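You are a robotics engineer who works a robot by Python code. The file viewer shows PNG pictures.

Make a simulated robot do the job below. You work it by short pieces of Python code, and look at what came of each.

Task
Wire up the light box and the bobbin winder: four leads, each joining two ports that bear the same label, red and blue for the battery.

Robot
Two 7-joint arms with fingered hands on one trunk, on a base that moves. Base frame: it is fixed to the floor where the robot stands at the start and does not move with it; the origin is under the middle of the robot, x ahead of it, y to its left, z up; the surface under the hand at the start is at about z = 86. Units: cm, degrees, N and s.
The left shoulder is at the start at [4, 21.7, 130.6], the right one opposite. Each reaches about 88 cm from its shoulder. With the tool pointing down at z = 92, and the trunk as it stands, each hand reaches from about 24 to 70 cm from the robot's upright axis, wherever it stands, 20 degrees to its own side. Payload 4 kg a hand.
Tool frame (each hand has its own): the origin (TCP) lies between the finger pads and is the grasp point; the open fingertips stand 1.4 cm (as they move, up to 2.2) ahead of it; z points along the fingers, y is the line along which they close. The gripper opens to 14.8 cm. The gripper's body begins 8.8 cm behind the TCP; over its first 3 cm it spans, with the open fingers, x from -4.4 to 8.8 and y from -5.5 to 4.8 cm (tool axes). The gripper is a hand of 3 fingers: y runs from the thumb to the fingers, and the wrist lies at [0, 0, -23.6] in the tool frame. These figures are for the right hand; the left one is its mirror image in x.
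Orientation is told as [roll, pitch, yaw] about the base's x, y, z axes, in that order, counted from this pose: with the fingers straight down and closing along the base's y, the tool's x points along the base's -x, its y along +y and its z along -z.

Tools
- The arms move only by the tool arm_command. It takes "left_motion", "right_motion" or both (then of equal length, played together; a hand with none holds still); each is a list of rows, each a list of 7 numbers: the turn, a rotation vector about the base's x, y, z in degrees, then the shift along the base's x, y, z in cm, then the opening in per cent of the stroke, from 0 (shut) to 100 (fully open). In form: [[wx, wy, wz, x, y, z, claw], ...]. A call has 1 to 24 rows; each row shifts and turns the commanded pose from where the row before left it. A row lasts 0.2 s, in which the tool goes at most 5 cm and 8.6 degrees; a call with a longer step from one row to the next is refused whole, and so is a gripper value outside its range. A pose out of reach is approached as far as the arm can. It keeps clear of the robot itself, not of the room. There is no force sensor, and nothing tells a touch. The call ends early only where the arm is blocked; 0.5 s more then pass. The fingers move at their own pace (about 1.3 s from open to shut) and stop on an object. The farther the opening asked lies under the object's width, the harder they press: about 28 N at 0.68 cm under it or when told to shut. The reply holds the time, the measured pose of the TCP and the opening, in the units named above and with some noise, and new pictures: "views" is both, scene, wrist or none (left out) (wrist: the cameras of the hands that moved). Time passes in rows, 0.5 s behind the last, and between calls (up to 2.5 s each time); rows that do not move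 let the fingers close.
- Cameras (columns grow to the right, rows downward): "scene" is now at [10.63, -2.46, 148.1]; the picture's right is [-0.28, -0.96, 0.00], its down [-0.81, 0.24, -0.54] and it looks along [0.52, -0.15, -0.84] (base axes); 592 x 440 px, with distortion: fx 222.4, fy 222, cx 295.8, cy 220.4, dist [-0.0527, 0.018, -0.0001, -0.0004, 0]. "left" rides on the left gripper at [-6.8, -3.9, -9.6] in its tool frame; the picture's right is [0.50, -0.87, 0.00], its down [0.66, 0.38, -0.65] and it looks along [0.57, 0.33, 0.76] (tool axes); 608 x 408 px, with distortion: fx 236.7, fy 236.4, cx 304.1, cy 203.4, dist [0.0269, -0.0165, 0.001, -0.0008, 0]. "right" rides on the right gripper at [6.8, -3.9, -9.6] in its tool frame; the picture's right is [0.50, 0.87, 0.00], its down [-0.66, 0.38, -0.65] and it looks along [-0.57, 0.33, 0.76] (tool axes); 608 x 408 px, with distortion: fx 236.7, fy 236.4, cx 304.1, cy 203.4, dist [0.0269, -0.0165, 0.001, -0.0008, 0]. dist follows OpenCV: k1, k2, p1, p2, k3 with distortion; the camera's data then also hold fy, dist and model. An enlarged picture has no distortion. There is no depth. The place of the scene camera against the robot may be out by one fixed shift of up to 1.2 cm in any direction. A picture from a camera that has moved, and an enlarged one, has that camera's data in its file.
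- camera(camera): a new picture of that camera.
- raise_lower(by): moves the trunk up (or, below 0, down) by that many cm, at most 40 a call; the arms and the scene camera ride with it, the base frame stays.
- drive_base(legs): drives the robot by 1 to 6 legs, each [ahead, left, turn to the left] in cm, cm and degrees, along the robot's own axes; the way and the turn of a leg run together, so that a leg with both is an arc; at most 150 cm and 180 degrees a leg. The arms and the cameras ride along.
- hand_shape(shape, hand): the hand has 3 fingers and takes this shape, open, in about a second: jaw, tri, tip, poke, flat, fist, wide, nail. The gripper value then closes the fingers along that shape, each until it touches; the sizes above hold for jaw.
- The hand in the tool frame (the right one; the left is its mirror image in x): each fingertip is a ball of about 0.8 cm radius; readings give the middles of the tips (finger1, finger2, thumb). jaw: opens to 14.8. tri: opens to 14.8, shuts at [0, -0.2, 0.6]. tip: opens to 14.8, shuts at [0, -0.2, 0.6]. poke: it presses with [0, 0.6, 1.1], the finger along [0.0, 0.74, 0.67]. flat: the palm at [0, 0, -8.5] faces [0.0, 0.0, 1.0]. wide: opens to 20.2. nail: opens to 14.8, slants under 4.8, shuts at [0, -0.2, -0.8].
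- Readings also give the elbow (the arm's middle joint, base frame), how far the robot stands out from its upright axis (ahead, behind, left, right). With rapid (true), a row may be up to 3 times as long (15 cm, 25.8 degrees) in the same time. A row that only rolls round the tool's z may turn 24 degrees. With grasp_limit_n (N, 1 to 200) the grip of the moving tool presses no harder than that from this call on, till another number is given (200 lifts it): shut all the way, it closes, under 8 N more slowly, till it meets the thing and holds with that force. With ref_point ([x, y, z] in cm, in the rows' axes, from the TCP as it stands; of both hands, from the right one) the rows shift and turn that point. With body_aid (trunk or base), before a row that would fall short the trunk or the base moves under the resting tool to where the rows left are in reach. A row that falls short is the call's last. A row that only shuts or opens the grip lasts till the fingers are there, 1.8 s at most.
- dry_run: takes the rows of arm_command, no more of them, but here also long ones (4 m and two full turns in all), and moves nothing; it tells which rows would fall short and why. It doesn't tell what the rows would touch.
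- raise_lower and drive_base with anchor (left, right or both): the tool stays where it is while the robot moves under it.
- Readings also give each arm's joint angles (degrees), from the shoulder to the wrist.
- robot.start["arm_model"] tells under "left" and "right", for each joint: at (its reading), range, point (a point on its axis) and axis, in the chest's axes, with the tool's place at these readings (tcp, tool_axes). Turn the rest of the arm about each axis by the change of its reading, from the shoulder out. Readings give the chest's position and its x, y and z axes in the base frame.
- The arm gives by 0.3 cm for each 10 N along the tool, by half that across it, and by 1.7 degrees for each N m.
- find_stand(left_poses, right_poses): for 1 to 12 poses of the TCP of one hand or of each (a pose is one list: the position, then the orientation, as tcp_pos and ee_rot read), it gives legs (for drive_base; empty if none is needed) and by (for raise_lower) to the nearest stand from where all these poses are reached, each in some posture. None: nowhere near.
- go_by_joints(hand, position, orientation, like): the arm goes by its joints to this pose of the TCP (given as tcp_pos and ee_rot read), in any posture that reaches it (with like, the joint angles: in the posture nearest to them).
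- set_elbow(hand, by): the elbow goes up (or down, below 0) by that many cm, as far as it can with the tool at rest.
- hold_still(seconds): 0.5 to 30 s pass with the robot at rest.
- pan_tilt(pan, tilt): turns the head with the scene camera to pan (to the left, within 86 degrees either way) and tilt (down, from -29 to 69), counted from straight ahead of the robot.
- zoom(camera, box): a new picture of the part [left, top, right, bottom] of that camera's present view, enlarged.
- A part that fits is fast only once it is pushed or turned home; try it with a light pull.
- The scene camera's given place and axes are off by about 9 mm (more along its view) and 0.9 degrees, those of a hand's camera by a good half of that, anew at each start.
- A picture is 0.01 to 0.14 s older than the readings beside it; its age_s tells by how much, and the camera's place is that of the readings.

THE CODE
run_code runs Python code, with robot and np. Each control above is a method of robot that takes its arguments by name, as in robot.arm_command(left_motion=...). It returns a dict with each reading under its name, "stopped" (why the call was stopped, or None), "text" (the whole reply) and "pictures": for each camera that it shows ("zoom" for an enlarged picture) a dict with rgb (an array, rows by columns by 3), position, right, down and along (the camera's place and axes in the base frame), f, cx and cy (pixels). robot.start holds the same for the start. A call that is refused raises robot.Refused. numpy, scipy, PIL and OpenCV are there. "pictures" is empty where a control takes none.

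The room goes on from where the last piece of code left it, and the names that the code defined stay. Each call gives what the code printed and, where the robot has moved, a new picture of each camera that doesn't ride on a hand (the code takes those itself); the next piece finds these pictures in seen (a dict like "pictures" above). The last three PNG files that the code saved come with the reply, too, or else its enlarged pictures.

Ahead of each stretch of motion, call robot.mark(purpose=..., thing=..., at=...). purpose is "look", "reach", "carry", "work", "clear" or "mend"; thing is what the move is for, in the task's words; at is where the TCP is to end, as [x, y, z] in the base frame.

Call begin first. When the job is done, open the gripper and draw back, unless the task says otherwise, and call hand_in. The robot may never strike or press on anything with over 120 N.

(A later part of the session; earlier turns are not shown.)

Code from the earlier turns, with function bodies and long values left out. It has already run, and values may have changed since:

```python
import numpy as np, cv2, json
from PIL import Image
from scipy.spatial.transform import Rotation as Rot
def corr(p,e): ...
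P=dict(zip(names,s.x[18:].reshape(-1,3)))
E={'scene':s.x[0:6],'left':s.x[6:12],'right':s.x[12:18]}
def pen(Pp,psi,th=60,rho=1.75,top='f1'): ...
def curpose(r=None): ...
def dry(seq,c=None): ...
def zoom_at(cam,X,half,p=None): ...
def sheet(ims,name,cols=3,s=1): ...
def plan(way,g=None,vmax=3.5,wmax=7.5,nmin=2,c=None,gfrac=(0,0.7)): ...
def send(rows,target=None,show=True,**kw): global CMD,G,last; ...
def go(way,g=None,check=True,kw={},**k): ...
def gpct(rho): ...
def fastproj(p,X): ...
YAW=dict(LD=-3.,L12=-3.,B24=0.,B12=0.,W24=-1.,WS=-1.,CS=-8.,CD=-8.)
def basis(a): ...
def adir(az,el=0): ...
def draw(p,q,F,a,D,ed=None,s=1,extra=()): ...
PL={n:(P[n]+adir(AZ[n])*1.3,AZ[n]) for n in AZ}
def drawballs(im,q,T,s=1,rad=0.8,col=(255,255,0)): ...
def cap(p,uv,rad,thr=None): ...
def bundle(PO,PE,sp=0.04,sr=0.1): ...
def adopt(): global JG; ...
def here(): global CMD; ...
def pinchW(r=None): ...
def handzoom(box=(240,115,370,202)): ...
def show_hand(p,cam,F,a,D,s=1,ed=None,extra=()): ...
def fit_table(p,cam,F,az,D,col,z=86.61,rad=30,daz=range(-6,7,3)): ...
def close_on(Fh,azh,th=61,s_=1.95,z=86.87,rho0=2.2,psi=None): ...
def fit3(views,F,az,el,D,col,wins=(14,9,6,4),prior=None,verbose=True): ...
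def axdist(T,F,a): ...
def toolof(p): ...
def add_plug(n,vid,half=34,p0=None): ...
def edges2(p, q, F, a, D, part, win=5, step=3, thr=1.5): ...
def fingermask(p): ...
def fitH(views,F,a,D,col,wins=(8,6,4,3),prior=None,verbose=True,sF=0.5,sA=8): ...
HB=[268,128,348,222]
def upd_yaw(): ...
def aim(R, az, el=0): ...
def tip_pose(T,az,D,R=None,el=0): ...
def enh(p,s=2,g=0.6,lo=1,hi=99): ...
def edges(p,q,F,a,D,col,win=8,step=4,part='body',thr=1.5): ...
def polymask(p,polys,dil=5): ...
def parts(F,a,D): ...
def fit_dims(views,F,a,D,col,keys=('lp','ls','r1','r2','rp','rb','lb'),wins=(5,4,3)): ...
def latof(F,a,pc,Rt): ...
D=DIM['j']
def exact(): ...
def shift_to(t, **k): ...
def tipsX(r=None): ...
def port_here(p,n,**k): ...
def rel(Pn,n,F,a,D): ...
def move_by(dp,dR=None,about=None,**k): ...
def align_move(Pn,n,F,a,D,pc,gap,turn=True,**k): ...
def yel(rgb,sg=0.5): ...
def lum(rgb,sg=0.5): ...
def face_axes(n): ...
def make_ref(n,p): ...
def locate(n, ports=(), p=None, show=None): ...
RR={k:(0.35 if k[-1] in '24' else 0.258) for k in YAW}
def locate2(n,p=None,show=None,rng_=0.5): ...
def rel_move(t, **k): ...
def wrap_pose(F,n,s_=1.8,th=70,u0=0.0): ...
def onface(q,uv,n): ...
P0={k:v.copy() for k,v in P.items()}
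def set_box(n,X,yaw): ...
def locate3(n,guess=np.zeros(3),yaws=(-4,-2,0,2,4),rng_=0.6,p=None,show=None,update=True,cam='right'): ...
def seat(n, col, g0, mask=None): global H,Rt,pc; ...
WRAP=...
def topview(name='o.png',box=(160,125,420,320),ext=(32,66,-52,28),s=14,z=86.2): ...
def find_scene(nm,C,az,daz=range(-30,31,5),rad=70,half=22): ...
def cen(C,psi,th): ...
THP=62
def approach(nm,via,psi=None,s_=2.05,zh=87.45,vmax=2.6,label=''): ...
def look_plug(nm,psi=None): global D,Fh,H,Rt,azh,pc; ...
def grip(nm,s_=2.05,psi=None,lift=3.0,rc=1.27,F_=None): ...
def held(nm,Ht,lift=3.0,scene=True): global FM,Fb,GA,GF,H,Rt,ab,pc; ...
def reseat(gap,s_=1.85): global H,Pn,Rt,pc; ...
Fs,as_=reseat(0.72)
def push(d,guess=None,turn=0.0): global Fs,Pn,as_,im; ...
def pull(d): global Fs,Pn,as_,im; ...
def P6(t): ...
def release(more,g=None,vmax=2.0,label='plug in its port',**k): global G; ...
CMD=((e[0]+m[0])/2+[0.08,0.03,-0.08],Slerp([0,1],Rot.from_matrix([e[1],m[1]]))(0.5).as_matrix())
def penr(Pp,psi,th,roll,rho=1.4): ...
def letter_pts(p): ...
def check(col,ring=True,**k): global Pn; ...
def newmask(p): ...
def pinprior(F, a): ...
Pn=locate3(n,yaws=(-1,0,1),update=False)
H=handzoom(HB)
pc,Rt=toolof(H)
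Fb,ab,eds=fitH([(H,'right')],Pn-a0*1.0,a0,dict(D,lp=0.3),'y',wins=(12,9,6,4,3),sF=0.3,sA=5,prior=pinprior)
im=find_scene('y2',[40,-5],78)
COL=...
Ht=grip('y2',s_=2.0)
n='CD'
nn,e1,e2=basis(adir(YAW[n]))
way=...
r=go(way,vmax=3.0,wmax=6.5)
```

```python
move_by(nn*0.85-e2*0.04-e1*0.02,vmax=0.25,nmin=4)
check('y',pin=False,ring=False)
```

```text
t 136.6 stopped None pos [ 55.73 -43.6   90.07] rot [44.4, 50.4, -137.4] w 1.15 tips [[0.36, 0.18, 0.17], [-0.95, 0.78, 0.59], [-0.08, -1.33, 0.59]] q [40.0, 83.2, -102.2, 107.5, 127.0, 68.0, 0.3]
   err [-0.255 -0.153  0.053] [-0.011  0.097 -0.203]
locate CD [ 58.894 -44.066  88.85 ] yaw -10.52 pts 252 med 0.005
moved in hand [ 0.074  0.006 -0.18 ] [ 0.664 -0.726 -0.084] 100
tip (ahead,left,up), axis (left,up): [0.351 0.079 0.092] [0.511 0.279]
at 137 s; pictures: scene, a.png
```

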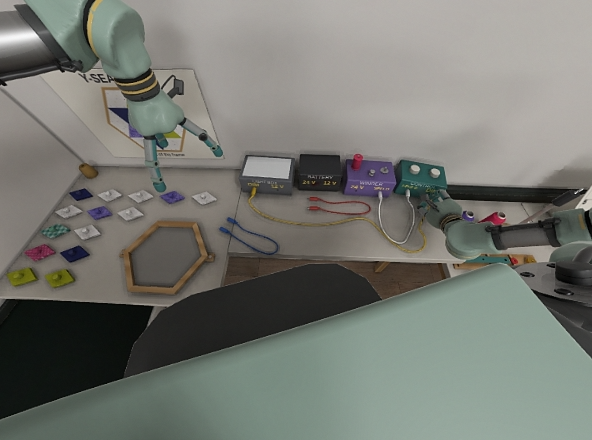

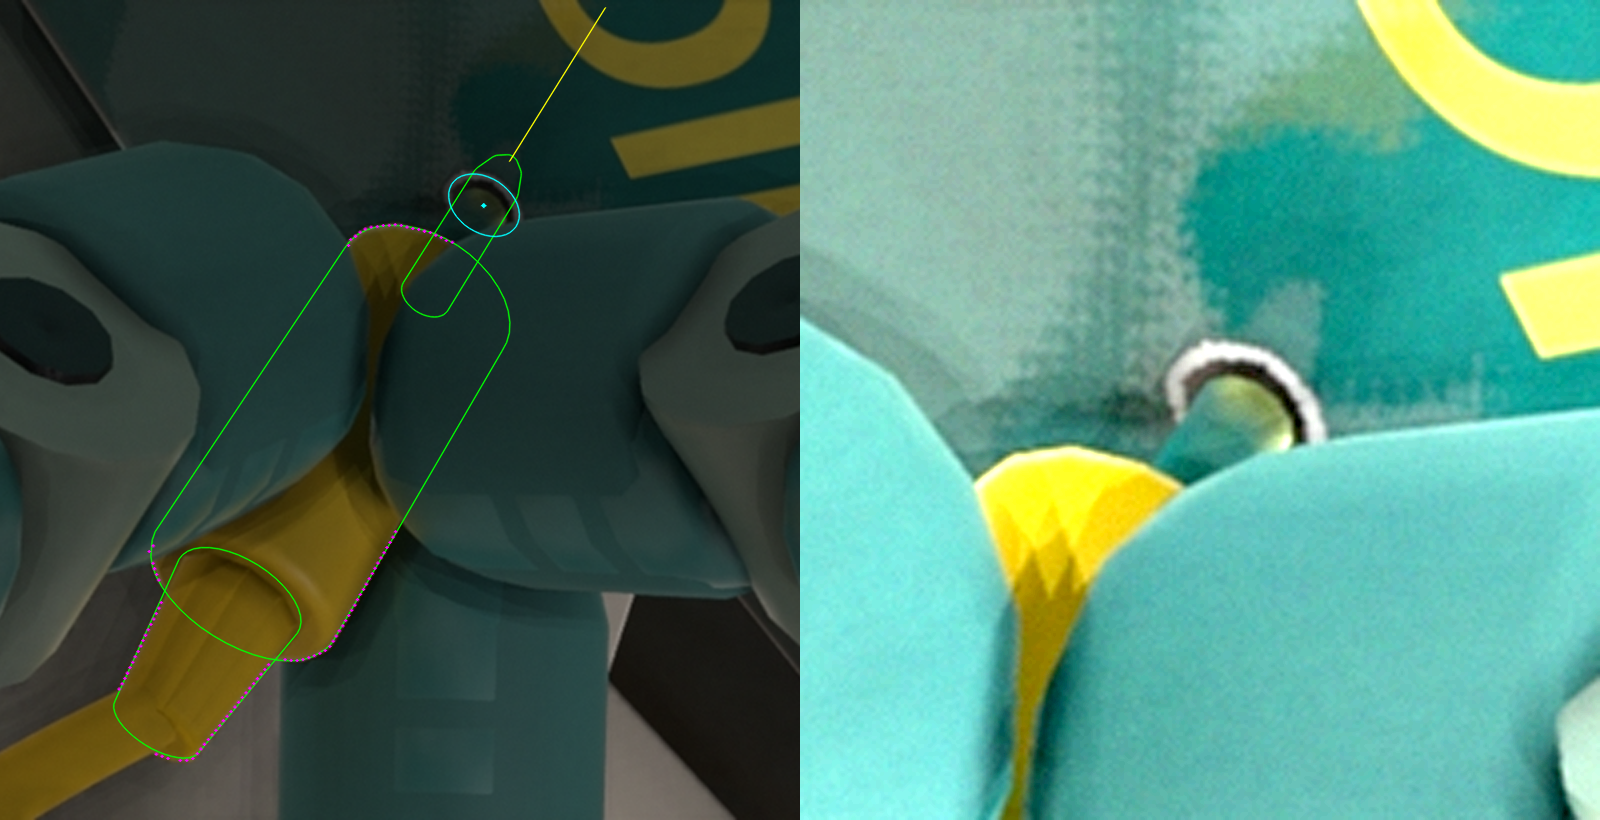

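```python
def reseat2(gap,s_=1.85,dz=-0.08):
    global Pn,H,pc,Rt,Fb,ab
    nn,e1,e2=basis(adir(YAW[n])); t=wrap_pose(Pn-nn*gap+e2*dz,n,s_=s_); m=curpose()
    tg=(m[0]*0.6+pc*0.4+t[0]-pc,t[1])
    rows,ps=plan([tg],g=gpct(2.0),vmax=0.45,wmax=4,gfrac=(-1,0)); rows=[[0,0,0,0,0,0,gpct(2.0)]]+rows
    tx=robot.dry_run(right_motion=rows)['text']
    if 'every row' not in tx: print(tx); return
    send(rows,tg); return look_free(gap)
def look_free(gap,mask=None):
    global Pn,H,pc,Rt,Fb,ab,COFF
    nn,e1,e2=basis(adir(YAW[n]))
    Pn=locate3(n,yaws=(-1,0,1),update=False); H=handzoom(HB); pc,Rt=toolof(H); q=corr(H,E['right'])
    if mask: H['fm']=polymask(H,mask,5)
    def pinprior(F,a):
        v=np.cross(Pn-F,a); return np.tile([v@e1/0.04,v@e2/0.04],4)
    a0=adir(YAW[n],2); Fb,ab,eds=fitH([(H,'right')],Pn-a0*gap,a0,dict(D,lp=0.35),COL,wins=(16,11,7,4,3),sF=0.3,sA=6,prior=pinprior)
    print('tip, axis',*rel(Pn,n,Fb,ab,D),'gap',round(float((Pn-Fb)@nn),2)); c=(pc+Rt@[0,0,.6])[None]
    COFF=axdist(c,Fb,ab)[0,:3]; print('centre of tips to plug',COFF,'to port axis',axdist(c,Pn,nn)[0,:3])
    Image.fromarray(draw(H,q,Fb,ab,D,eds[0],2,extra=fastproj(q,Pn))[:,200:1000]).save('a.png')
reseat2(1.05)
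```

```text
t 138.8 stopped None pos [ 55.49 -43.32  89.04] rot [53.9, 54.4, -131.2] w 2.35 tips [[1.71, 0.98, 0.53], [-1.71, 1.01, 0.59], [-0.04, -2.05, 0.57]] q [35.8, 78.5, -103.0, 104.0, 116.2, 80.7, 1.8]
   err [0.043 0.166 0.003] [-0.033  0.066  0.095]
locate CD [ 58.914 -44.146  88.763] yaw -9.96 pts 210 med 0.005
fit [ 57.983 -43.931  88.751 -11.136   0.188] [{'body': (35, 0.49), 'pin': (0, 0), 'rel': (12, 0.64)}] sd [0.048 0.027 0.021 0.913 0.895]
tip, axis [ 0.446  0.028 -0.007] [-0.522  0.188] gap 0.95
centre of tips to plug [-1.984 -0.054 -0.034] to port axis [-2.939  0.005 -0.053]
at 139 s; pictures: scene, a.png
```

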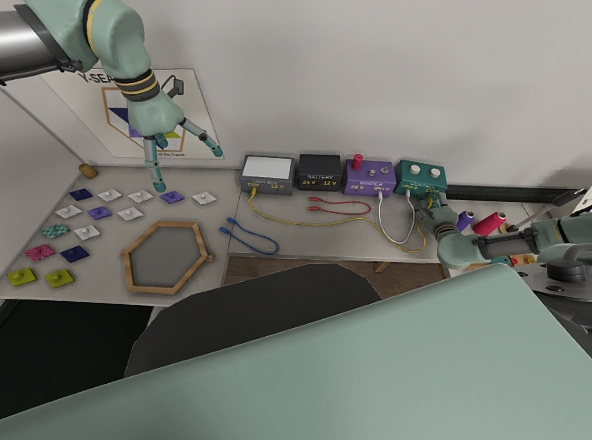

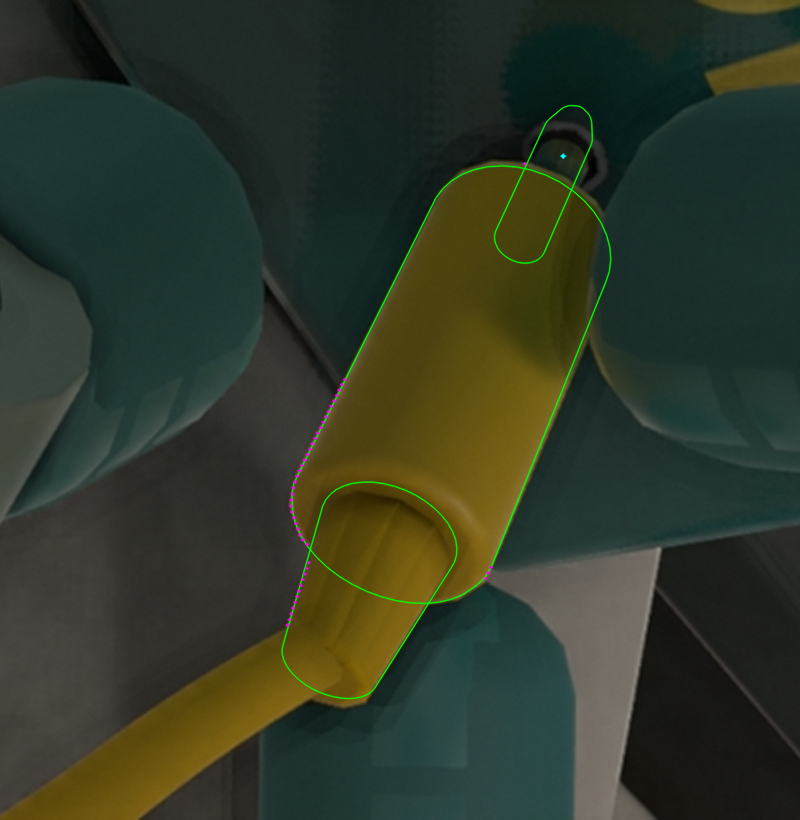

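```python
t=(CMD[0]+nn*0.1,CMD[1])
send([[0,0,0,*[float(v) for v in nn*0.1],gpct(1.75)],[0,0,0,0,0,0,0.]],t,grasp_limit_n=15)
push(1.4,guess=0.3)
```

```text
t 140.0 stopped None pos [ 55.49 -43.52  89.09] rot [54.0, 54.4, -131.1] w 1.08 tips [[1.12, 0.76, 0.5], [-0.95, 0.62, 0.39], [-0.01, -1.19, 0.51]] q [35.8, 78.5, -102.9, 103.9, 116.3, 80.6, 1.8]
   err [-0.056 -0.016  0.053] [-0.072  0.022  0.114]
t 141.7 stopped None pos [ 56.41 -43.78  89.08] rot [54.2, 54.4, -131.1] w 0.92 tips [[0.94, 0.67, 0.44], [-0.89, 0.43, 0.47], [-0.01, -1.04, 0.53]] q [36.5, 78.1, -102.4, 102.0, 117.7, 78.2, 2.8]
   err [-0.512 -0.018  0.043] [-0.148 -0.065 -0.049]
locate CD [ 59.377 -44.503  88.819] yaw -7.34 pts 238 med 0.005
gap 0.103 off [0.05 0.  ] axis [1.4 3.7] edges 81
lag 0.5 hand yaw -10.8 box moved [ 1.2  -0.56  0.  ]
at 142 s; pictures: scene, a.png
```

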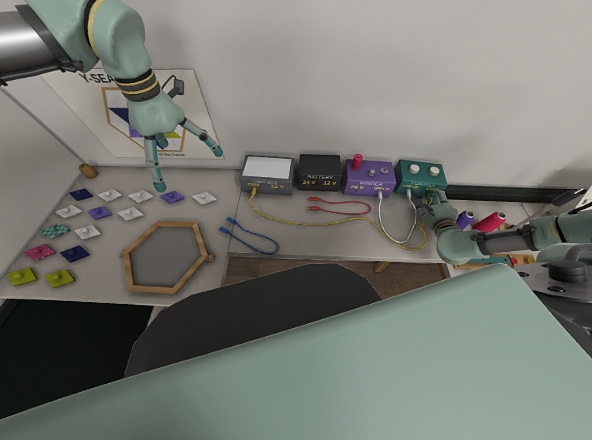

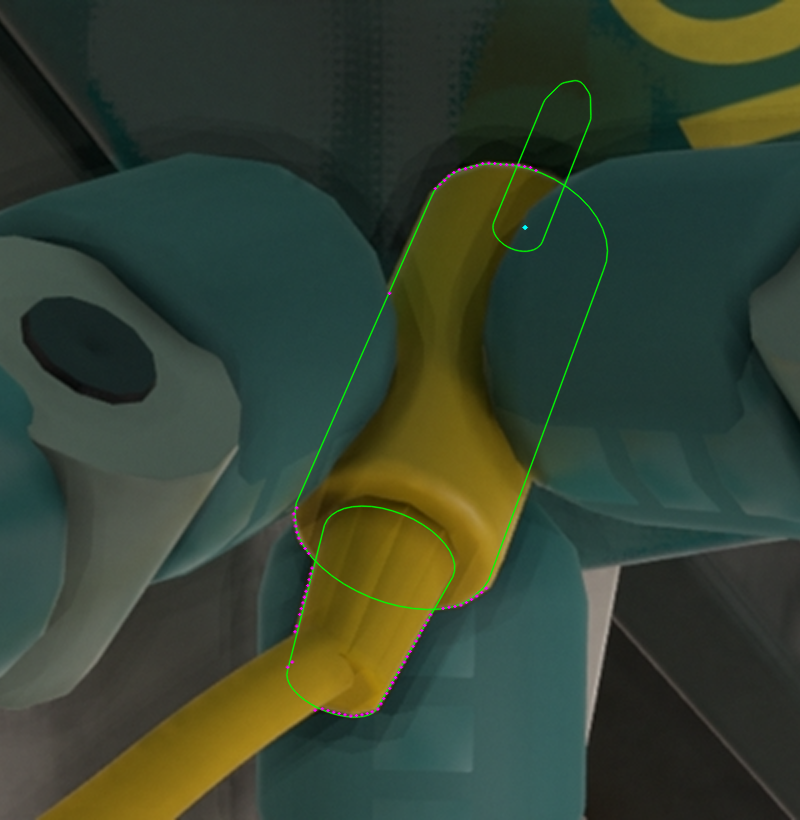

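```python
print(WRAP)
S1=zoom_at('scene',P['CD']-np.array([1.5,0,0]),20); qs=corr(S1,E['scene'])
Image.fromarray(np.hstack([cv2.resize(enh(S1,1,0.8,1,96) if False else S1['rgb'],None,fx=2,fy=2,interpolation=cv2.INTER_CUBIC)[100:800,250:950],draw(S1,qs,Fs,as_,D,None,2)[100:800,250:950]])).save('b.png')
Image.fromarray(np.clip((cv2.resize(H['rgb'],None,fx=2,fy=2,interpolation=cv2.INTER_CUBIC)/130.)**0.8*255,0,255).astype(np.uint8)).save('a.png')
```

```text
[[(0, 140), (110, 100), (195, 74), (250, 85), (285, 120), (297, 175), (285, 215), (225, 268), (175, 290), (0, 360)], [(330, 165), (340, 115), (380, 78), (500, 70), (608, 60), (608, 400), (500, 265), (390, 255), (350, 228)]]
at 145 s; pictures: b.png, a.png
```

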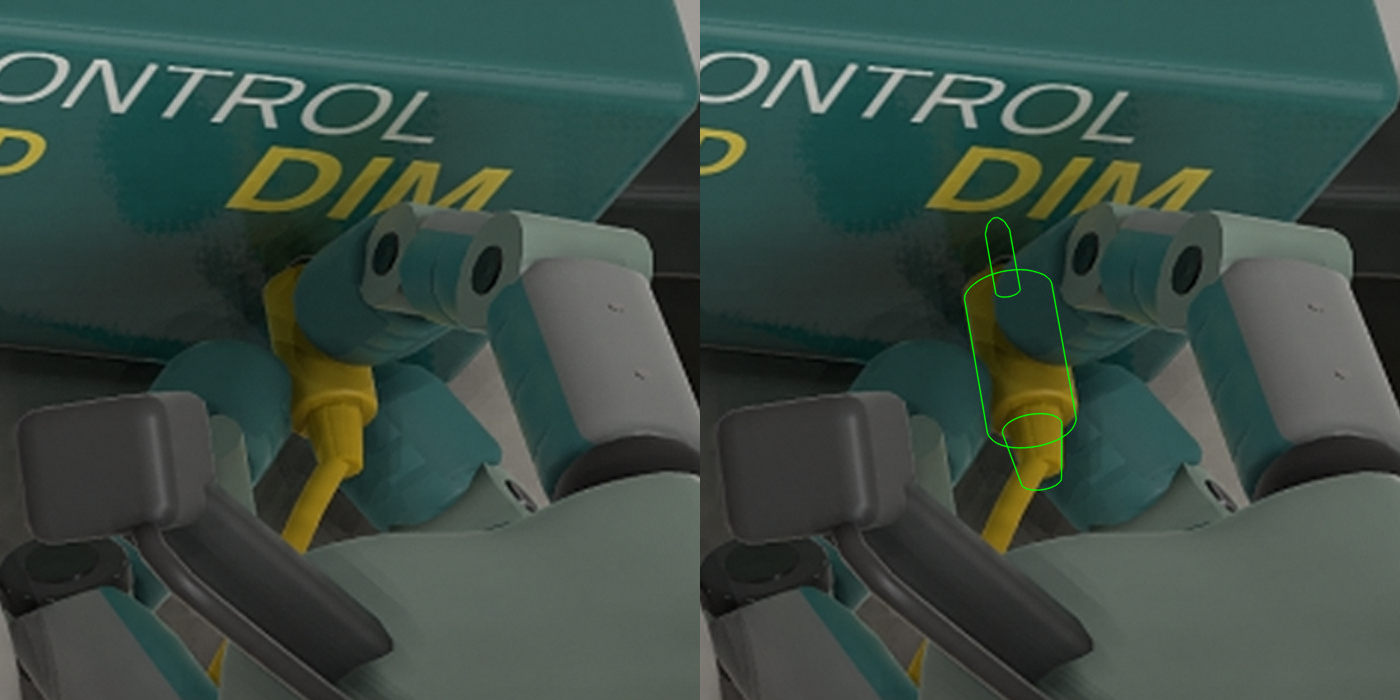

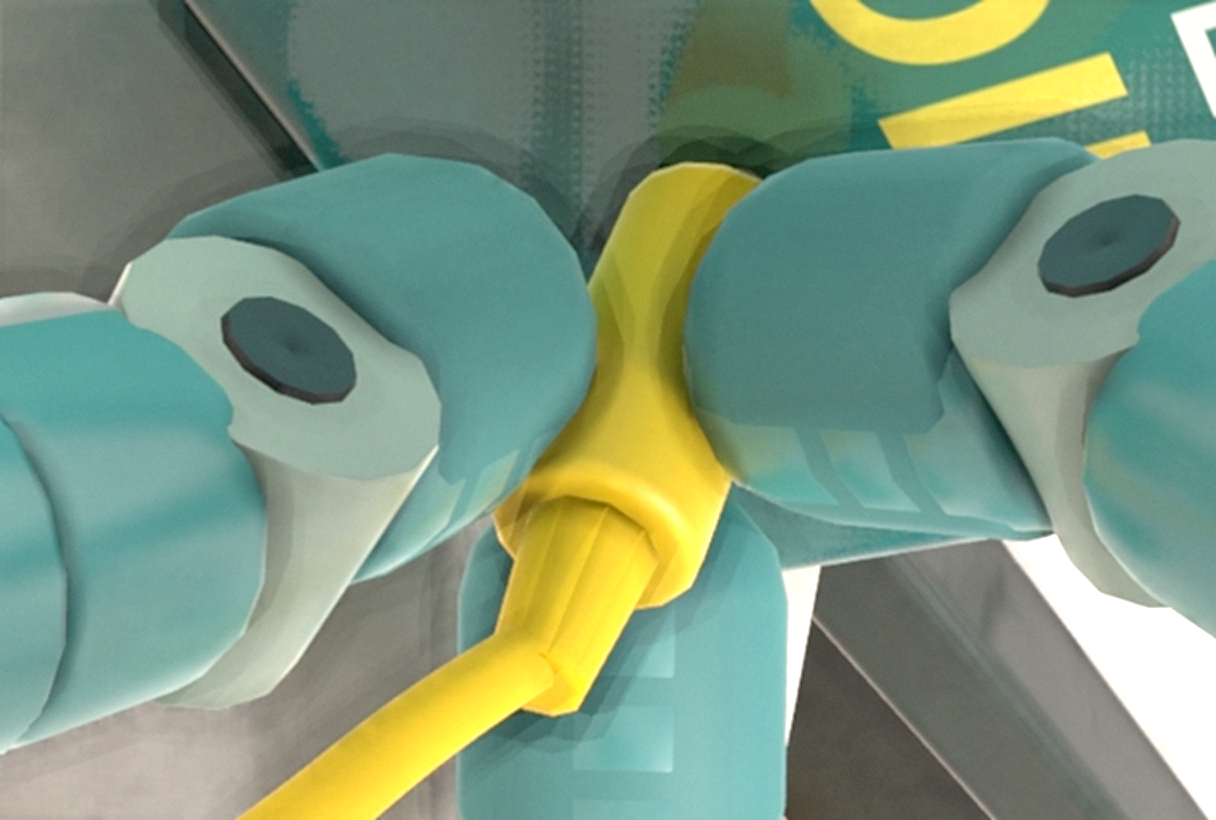

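```python
WRAP2=[WRAP[0],[(338,165),(348,120),(384,84),(500,70),(608,60),(608,400),(500,265),(400,255),(368,238),(346,205)]]
def push2(d,lat=0,up=0,turn=0.0,guess=0.2,mask=None):
    global Pn,Fs,as_,im
    nn,e1,e2=basis(adir(YAW[n]))
    dR=Rot.from_rotvec([0,0,np.radians(turn)]).as_matrix() if turn else None
    move_by(nn*d+e1*lat+e2*up,dR,about=(Pn-pc) if turn else None,vmax=0.35,wmax=2,nmin=2)
    Pn=locate3(n,guess=nn*guess,yaws=(-3,-1.5,0,1.5,3),rng_=0.7); Fs,as_,im=seat(n,COL,0.5,mask or WRAP2)
    print('lag',np.round(axdist(CMD[0][None],curpose()[0],nn)[0,:3],2),'hand yaw',round(np.degrees(np.arctan2(Rt[1,2],Rt[0,2])),1),'box moved',np.round(P[n]-P0[n],2))
    S1=zoom_at('scene',Pn-nn*1.0,16)
    sheet([im[:,200:1000],cv2.resize(np.clip((S1['rgb']/170.)**0.8*255,0,255).astype(np.uint8),None,fx=2,fy=2,interpolation=cv2.INTER_CUBIC)[30:850,200:1000]],'a.png',2)
push2(0.7,lat=-0.25,turn=4.0,guess=0.3)
```

```text
t 148.3 stopped None pos [ 57.32 -44.23  89.08] rot [54.0, 54.6, -127.0] w 0.91 tips [[0.94, 0.67, 0.44], [-0.89, 0.43, 0.47], [-0.01, -1.04, 0.53]] q [36.5, 79.1, -102.4, 98.8, 114.5, 71.8, 8.6]
   err [-0.231  0.064  0.043] [ 0.086 -0.104  0.214]
locate CD [ 60.21  -44.627  88.925] yaw -2.21 pts 240 med 0.006
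gap 0.379 off [0.02 0.01] axis [0.8 1.9] edges 86
lag [ 0.24 -0.03 -0.04] hand yaw -6.7 box moved [ 2.02 -0.69  0.  ]
at 148 s; pictures: scene, a.png
```

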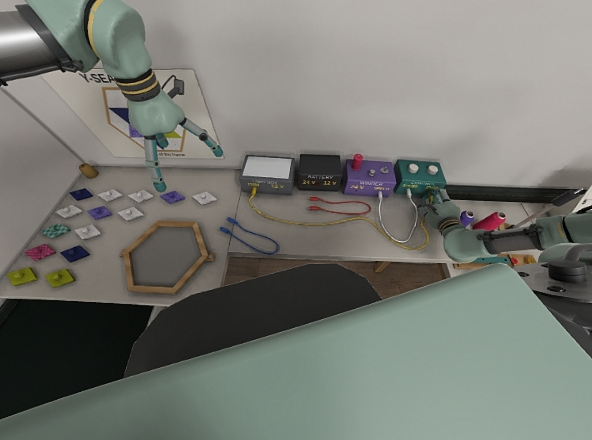

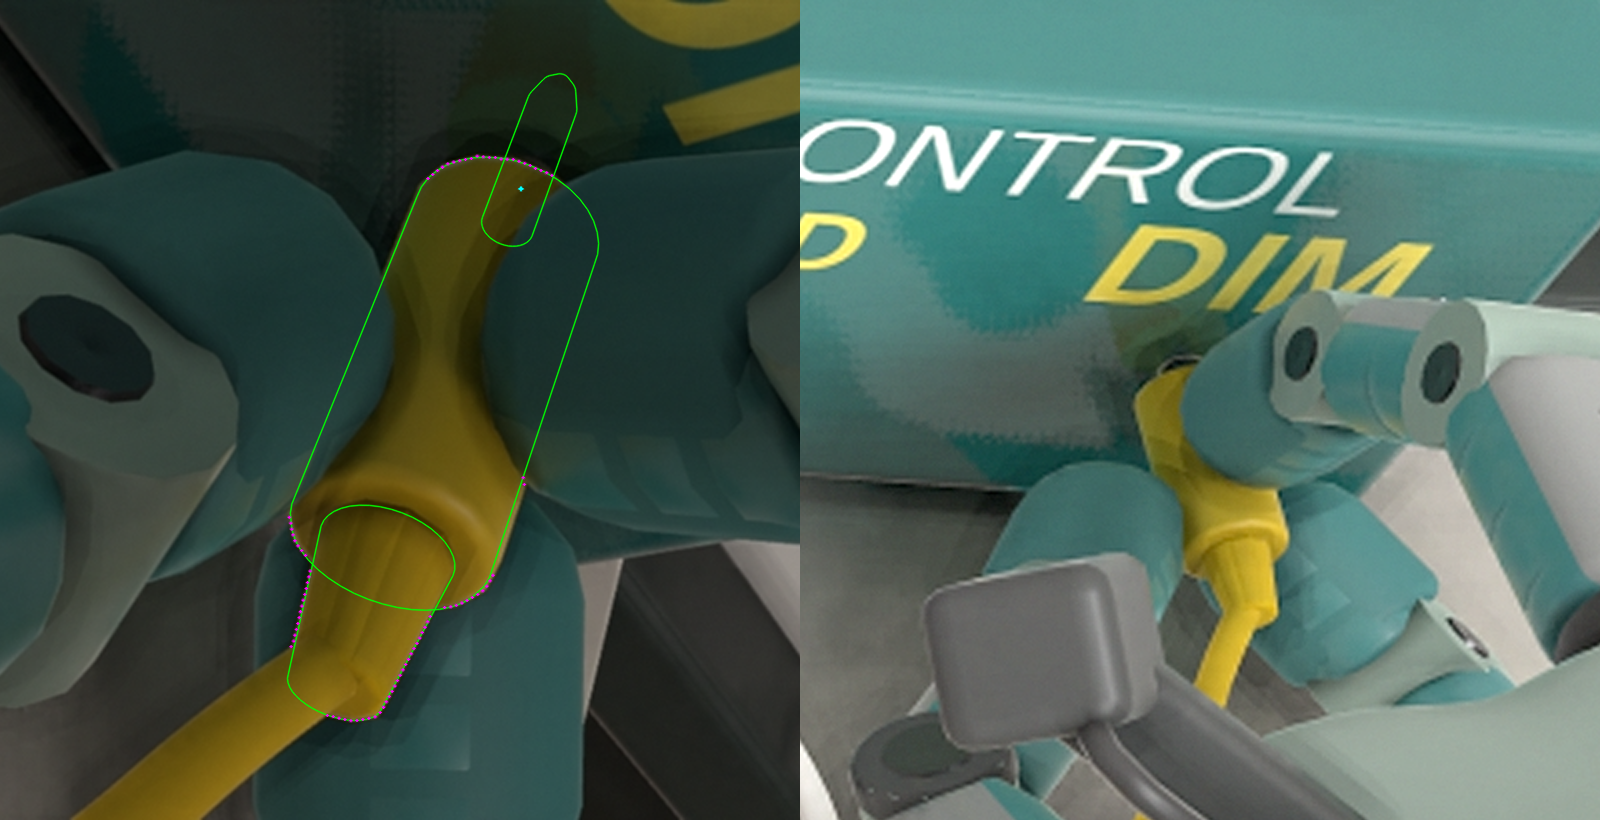

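```python
push2(1.05,lat=-0.05,turn=5.5,guess=0.3)
```

```text
t 149.9 stopped None pos [ 58.25 -44.69  89.21] rot [54.2, 54.8, -121.6] w 0.92 tips [[0.94, 0.67, 0.44], [-0.96, 0.43, 0.41], [-0.01, -1.04, 0.53]] q [36.4, 79.7, -102.4, 94.2, 108.8, 65.1, 16.6]
   err [-0.344 -0.021  0.173] [ 0.205 -0.298 -0.049]
locate CD [ 60.841 -44.742  88.802] yaw 0.56 pts 222 med 0.007
gap 0.054 off [0.   0.06] axis [0.9 2.4] edges 96
lag [ 0.34  0.03 -0.17] hand yaw -1.3 box moved [ 2.65 -0.8   0.  ]
at 150 s; pictures: scene, a.png
```

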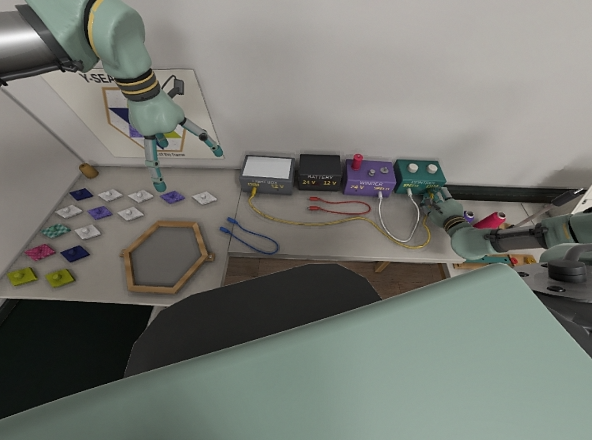

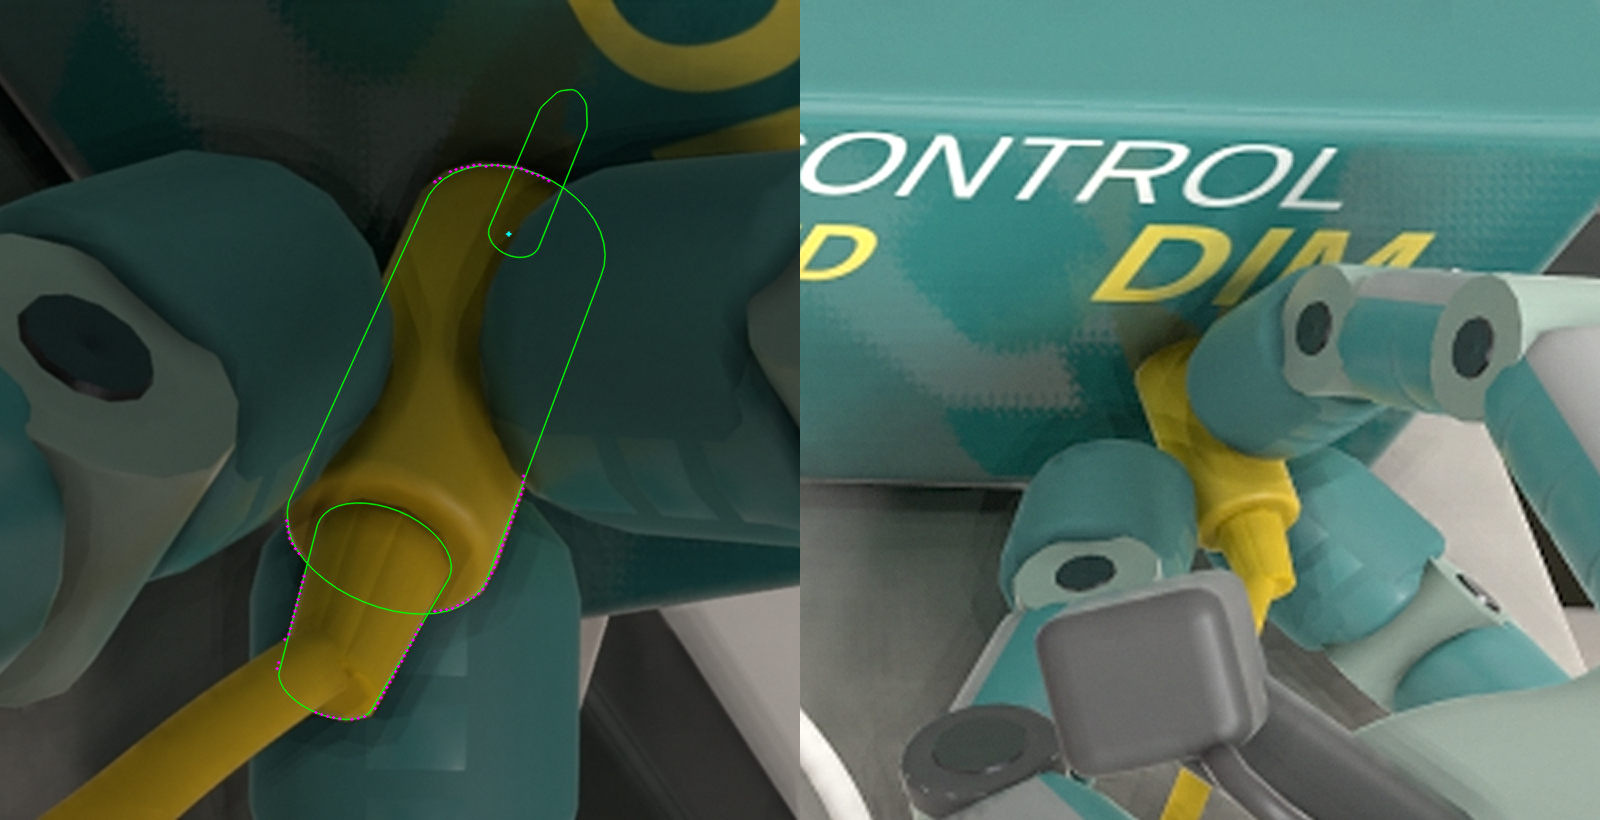

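```python
push2(0.2,guess=0.0)
im1=Image.open('a.png').copy(); im1.save('b.png')
g1=float((Pn-Fs)@adir(YAW[n])); lag=float((CMD[0]-curpose()[0])@adir(YAW[n]))
if g1<0.12:
    robot.mark(purpose='work',thing='light pull on the plug',at=[float(v) for v in CMD[0]-nn*(lag+0.2)])
    push2(-(lag+0.2),guess=0.0)
```

```text
t 150.4 stopped None pos [ 58.28 -44.71  89.22] rot [54.2, 54.8, -121.6] w 0.92 tips [[0.94, 0.67, 0.44], [-0.96, 0.43, 0.41], [0.01, -1.09, 0.59]] q [36.4, 79.7, -102.4, 94.1, 108.8, 64.8, 16.8]
   err [-0.514 -0.043  0.183] [ 0.205 -0.298 -0.049]
locate CD [ 60.809 -44.76   88.804] yaw 0.5 pts 215 med 0.006
gap 0.013 off [0.02 0.03] axis [1.  1.1] edges 113
lag [ 0.51  0.04 -0.18] hand yaw -1.2 box moved [ 2.62 -0.82  0.  ]
t 151.6 stopped None pos [ 58.22 -44.68  89.22] rot [54.3, 55.0, -121.5] w 0.91 tips [[0.94, 0.67, 0.44], [-0.94, 0.47, 0.42], [0.01, -1.09, 0.59]] q [36.1, 79.9, -102.3, 94.5, 108.5, 65.6, 16.6]
   err [ 0.14  -0.007  0.183] [ 0.346 -0.452 -0.031]
locate CD [ 60.803 -44.749  88.8  ] yaw 0.46 pts 221 med 0.007
gap 0.084 off [0.07 0.06] axis [-0.1 -0.3] edges 113
lag [-0.14  0.01 -0.18] hand yaw -1.2 box moved [ 2.62 -0.81  0.  ]
at 152 s; pictures: scene, b.png, a.png
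```

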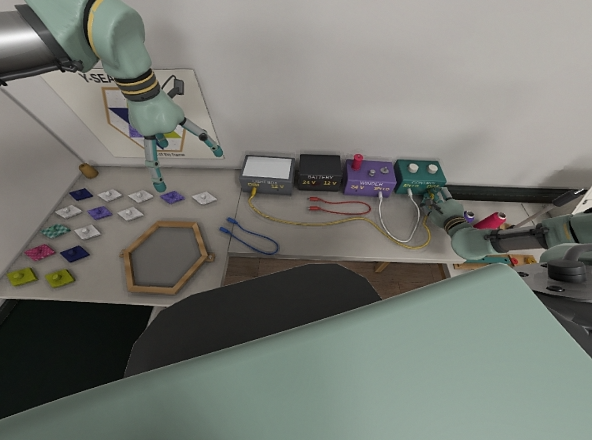

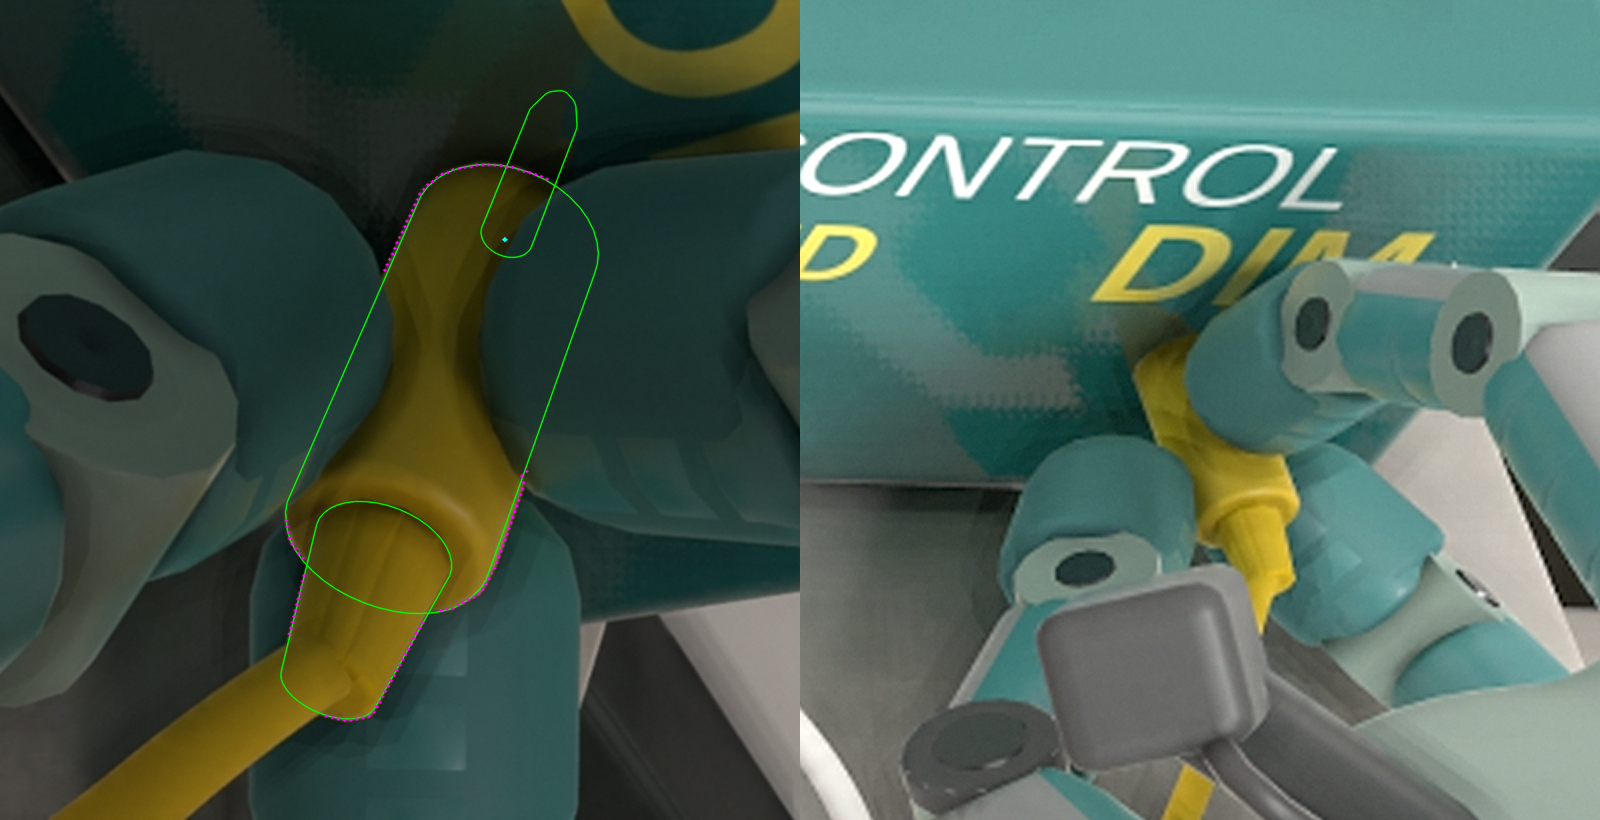

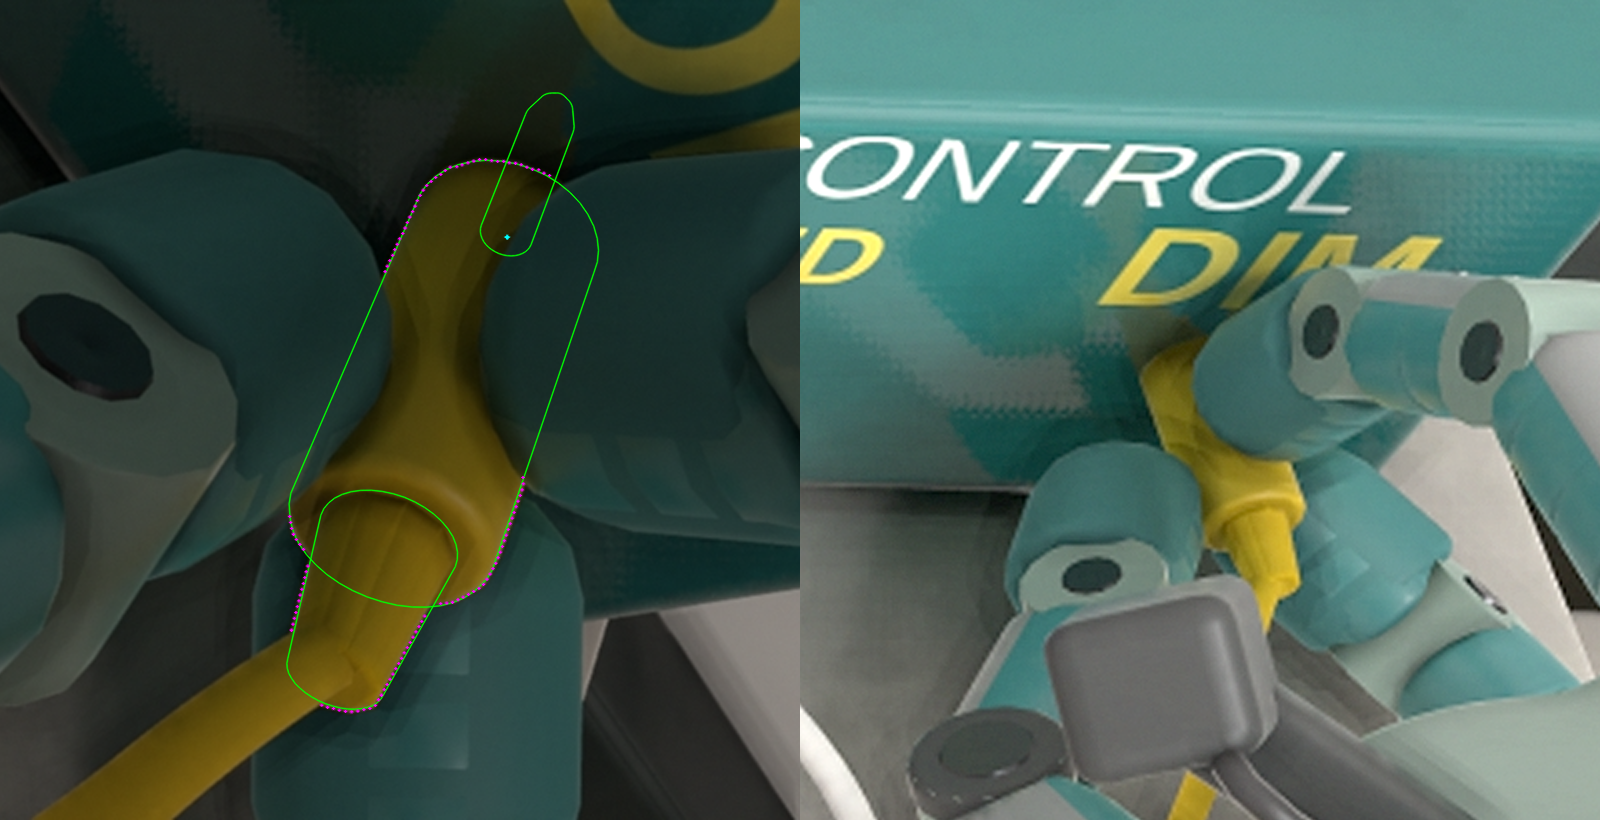

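```python
i1=find_scene('r1',[56.8,-4.5],90,daz=range(-10,11,5),rad=30); i2=find_scene('r2',[52.95,-4.5],91,daz=range(-10,11,5),rad=30)
sheet([i1,i2],'a.png',2); topview('b.png',box=(200,130,470,330),ext=(28,66,-52,28))
nn=adir(YAW[n]); c=CMD[0]+CMD[1]@[0,0,.6]
F,az=PL['r2']; a=adir(az); Pp_=F-2.0*a; F1,az1=PL['r1']; P1=F1-2.0*adir(az1)
seq=[cen(c-nn*1.5+[0,0,1.2],YAW[n],66),cen(c-nn*4+[0,0,4.5],YAW[n]+3,60),cen([51,-27,96],45,58),pen(np.array([Pp_[0],Pp_[1],89.65])-a,az,THP,rho=2.2),pen([Pp_[0],Pp_[1],86.6],az,THP,rho=1.85),
     cen([51,-12,92],50,62),cen([55,-18.8,90],-2,62),cen([57.3,-18.8,88.95],-2,70),cen([53,-18,93.5],1,60),pen([P1[0],P1[1],89.6],70,THP,rho=2.2),pen([P1[0],P1[1],86.6],70,THP,rho=2.2),cen([55,-3,91],30,62),cen([57,-2.75,90],0,62),cen([58.6,-2.75,88.95],0,70)]
print(dry(seq,CMD)); print({k:(P[k].round(2),round(YAW[k],1)) for k in P}); print(RR)
```

```text
r1 [56.897 -3.499 86.55 ] 89.8 47 0.25
r2 [52.961 -3.451 86.55 ] 90.7 48 0.22
every row is in reach
right fingertips at the last pose, as now bent (base frame): [[58.9, -2.9, 90.1], [58.3, -3.7, 88.5], [58.4, -1.8, 88.4]]
Traceback (most recent call last):
  File "code109", line 8, in <module>
    print(dry(seq,CMD)); print({k:(P[k].round(2),round(YAW[k],1)) for k in P}); print(RR)
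                                                       ~~~^^^
KeyError: 'b1'
at 152 s; pictures: scene, a.png, b.png
```

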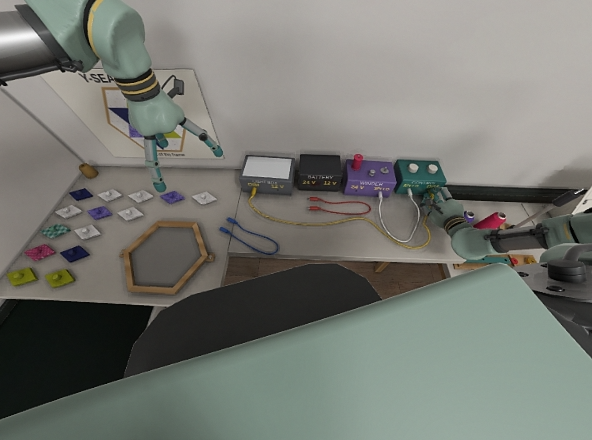

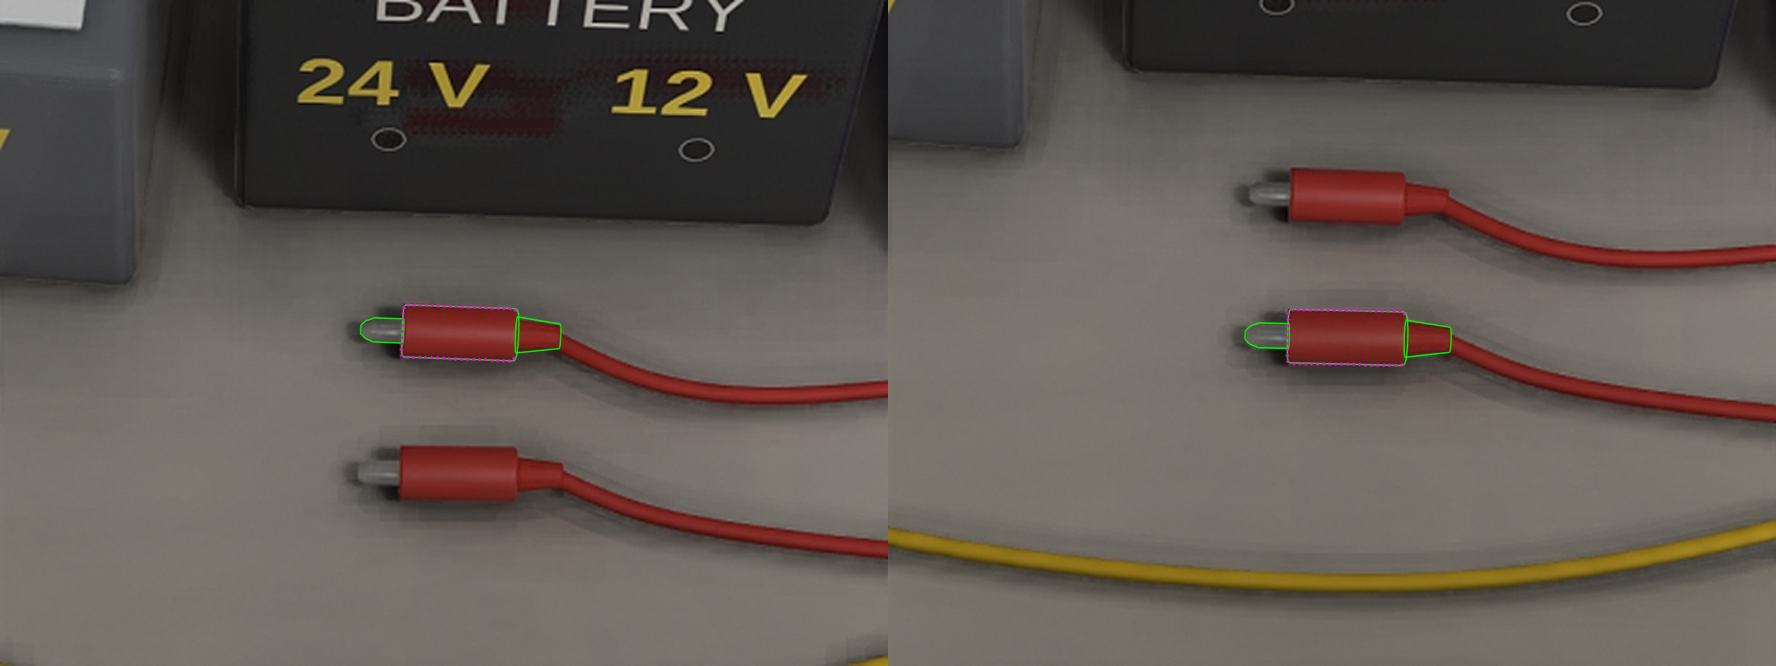

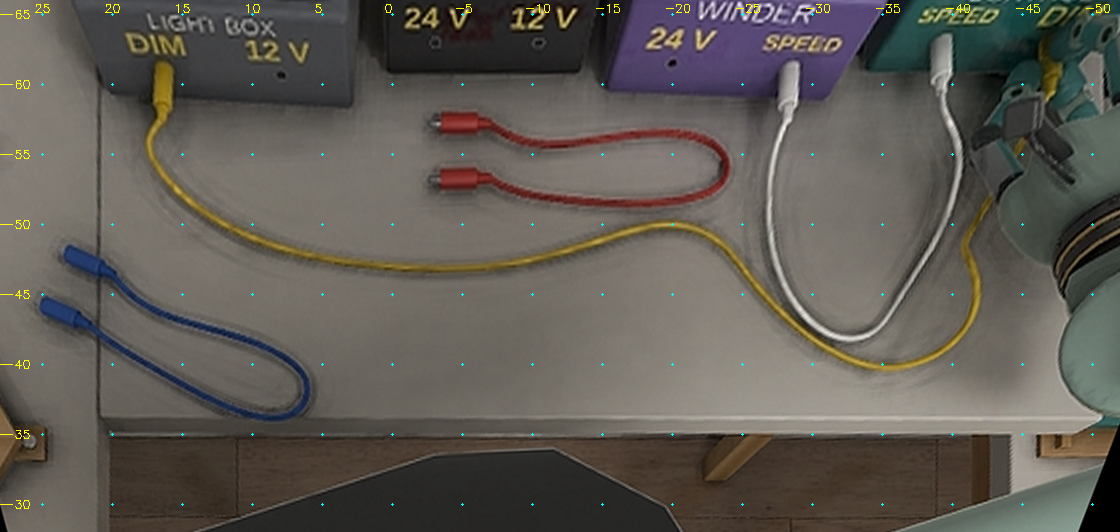

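```python
r=release([],label='yellow plug in the control DIM port',vmax=2.0)
if r is not None and not r['stopped']:
    LABEL='first red plug'; COL='r'
    r=approach('r2',[cen([51,-28,96],45,58)],psi=87,label=LABEL,vmax=3.2,s_=2.0)
    if r is not None: look_plug('r2'); Hf=robot.camera(camera='right')['pictures']['right']; Image.fromarray(cv2.resize(Hf['rgb'],None,fx=2,fy=2,interpolation=cv2.INTER_CUBIC)).save('b.png'); topview('c.png',box=(200,130,470,330),ext=(28,66,-52,28))
```

```text
t 154.1 stopped None pos [ 54.11 -44.79  93.55] rot [41.2, 48.5, -126.9] w 2.77 tips [[1.99, 1.12, 0.6], [-1.95, 1.13, 0.62], [0.0, -2.24, 0.56]] q [39.0, 93.8, -100.2, 108.6, 117.7, 47.5, 13.3]
   err [-0.015 -0.043 -0.082] [-0.195 -0.107  0.302]
t 157.8 stopped None pos [52.79 -5.4  88.61] rot [43.2, 50.0, -42.2] w 2.81 tips [[1.99, 1.12, 0.6], [-1.95, 1.13, 0.62], [0.0, -2.24, 0.56]] q [57.2, 58.1, -101.1, 86.2, -14.1, 33.6, 110.1]
   err [-0.195  0.064 -0.093] [ 0.064  0.109 -0.053]
hand view [52.52  -3.218 86.55 ] 92.0 78 0.59 scene [52.961 -3.451 86.55 ] 90.7
[[-0.819 -0.271  3.731  3.741]
 [-2.534 -2.024  0.815  2.182]
 [-2.191  1.771  0.821  1.952]]
at 158 s; pictures: scene, a.png, b.png, c.png
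```

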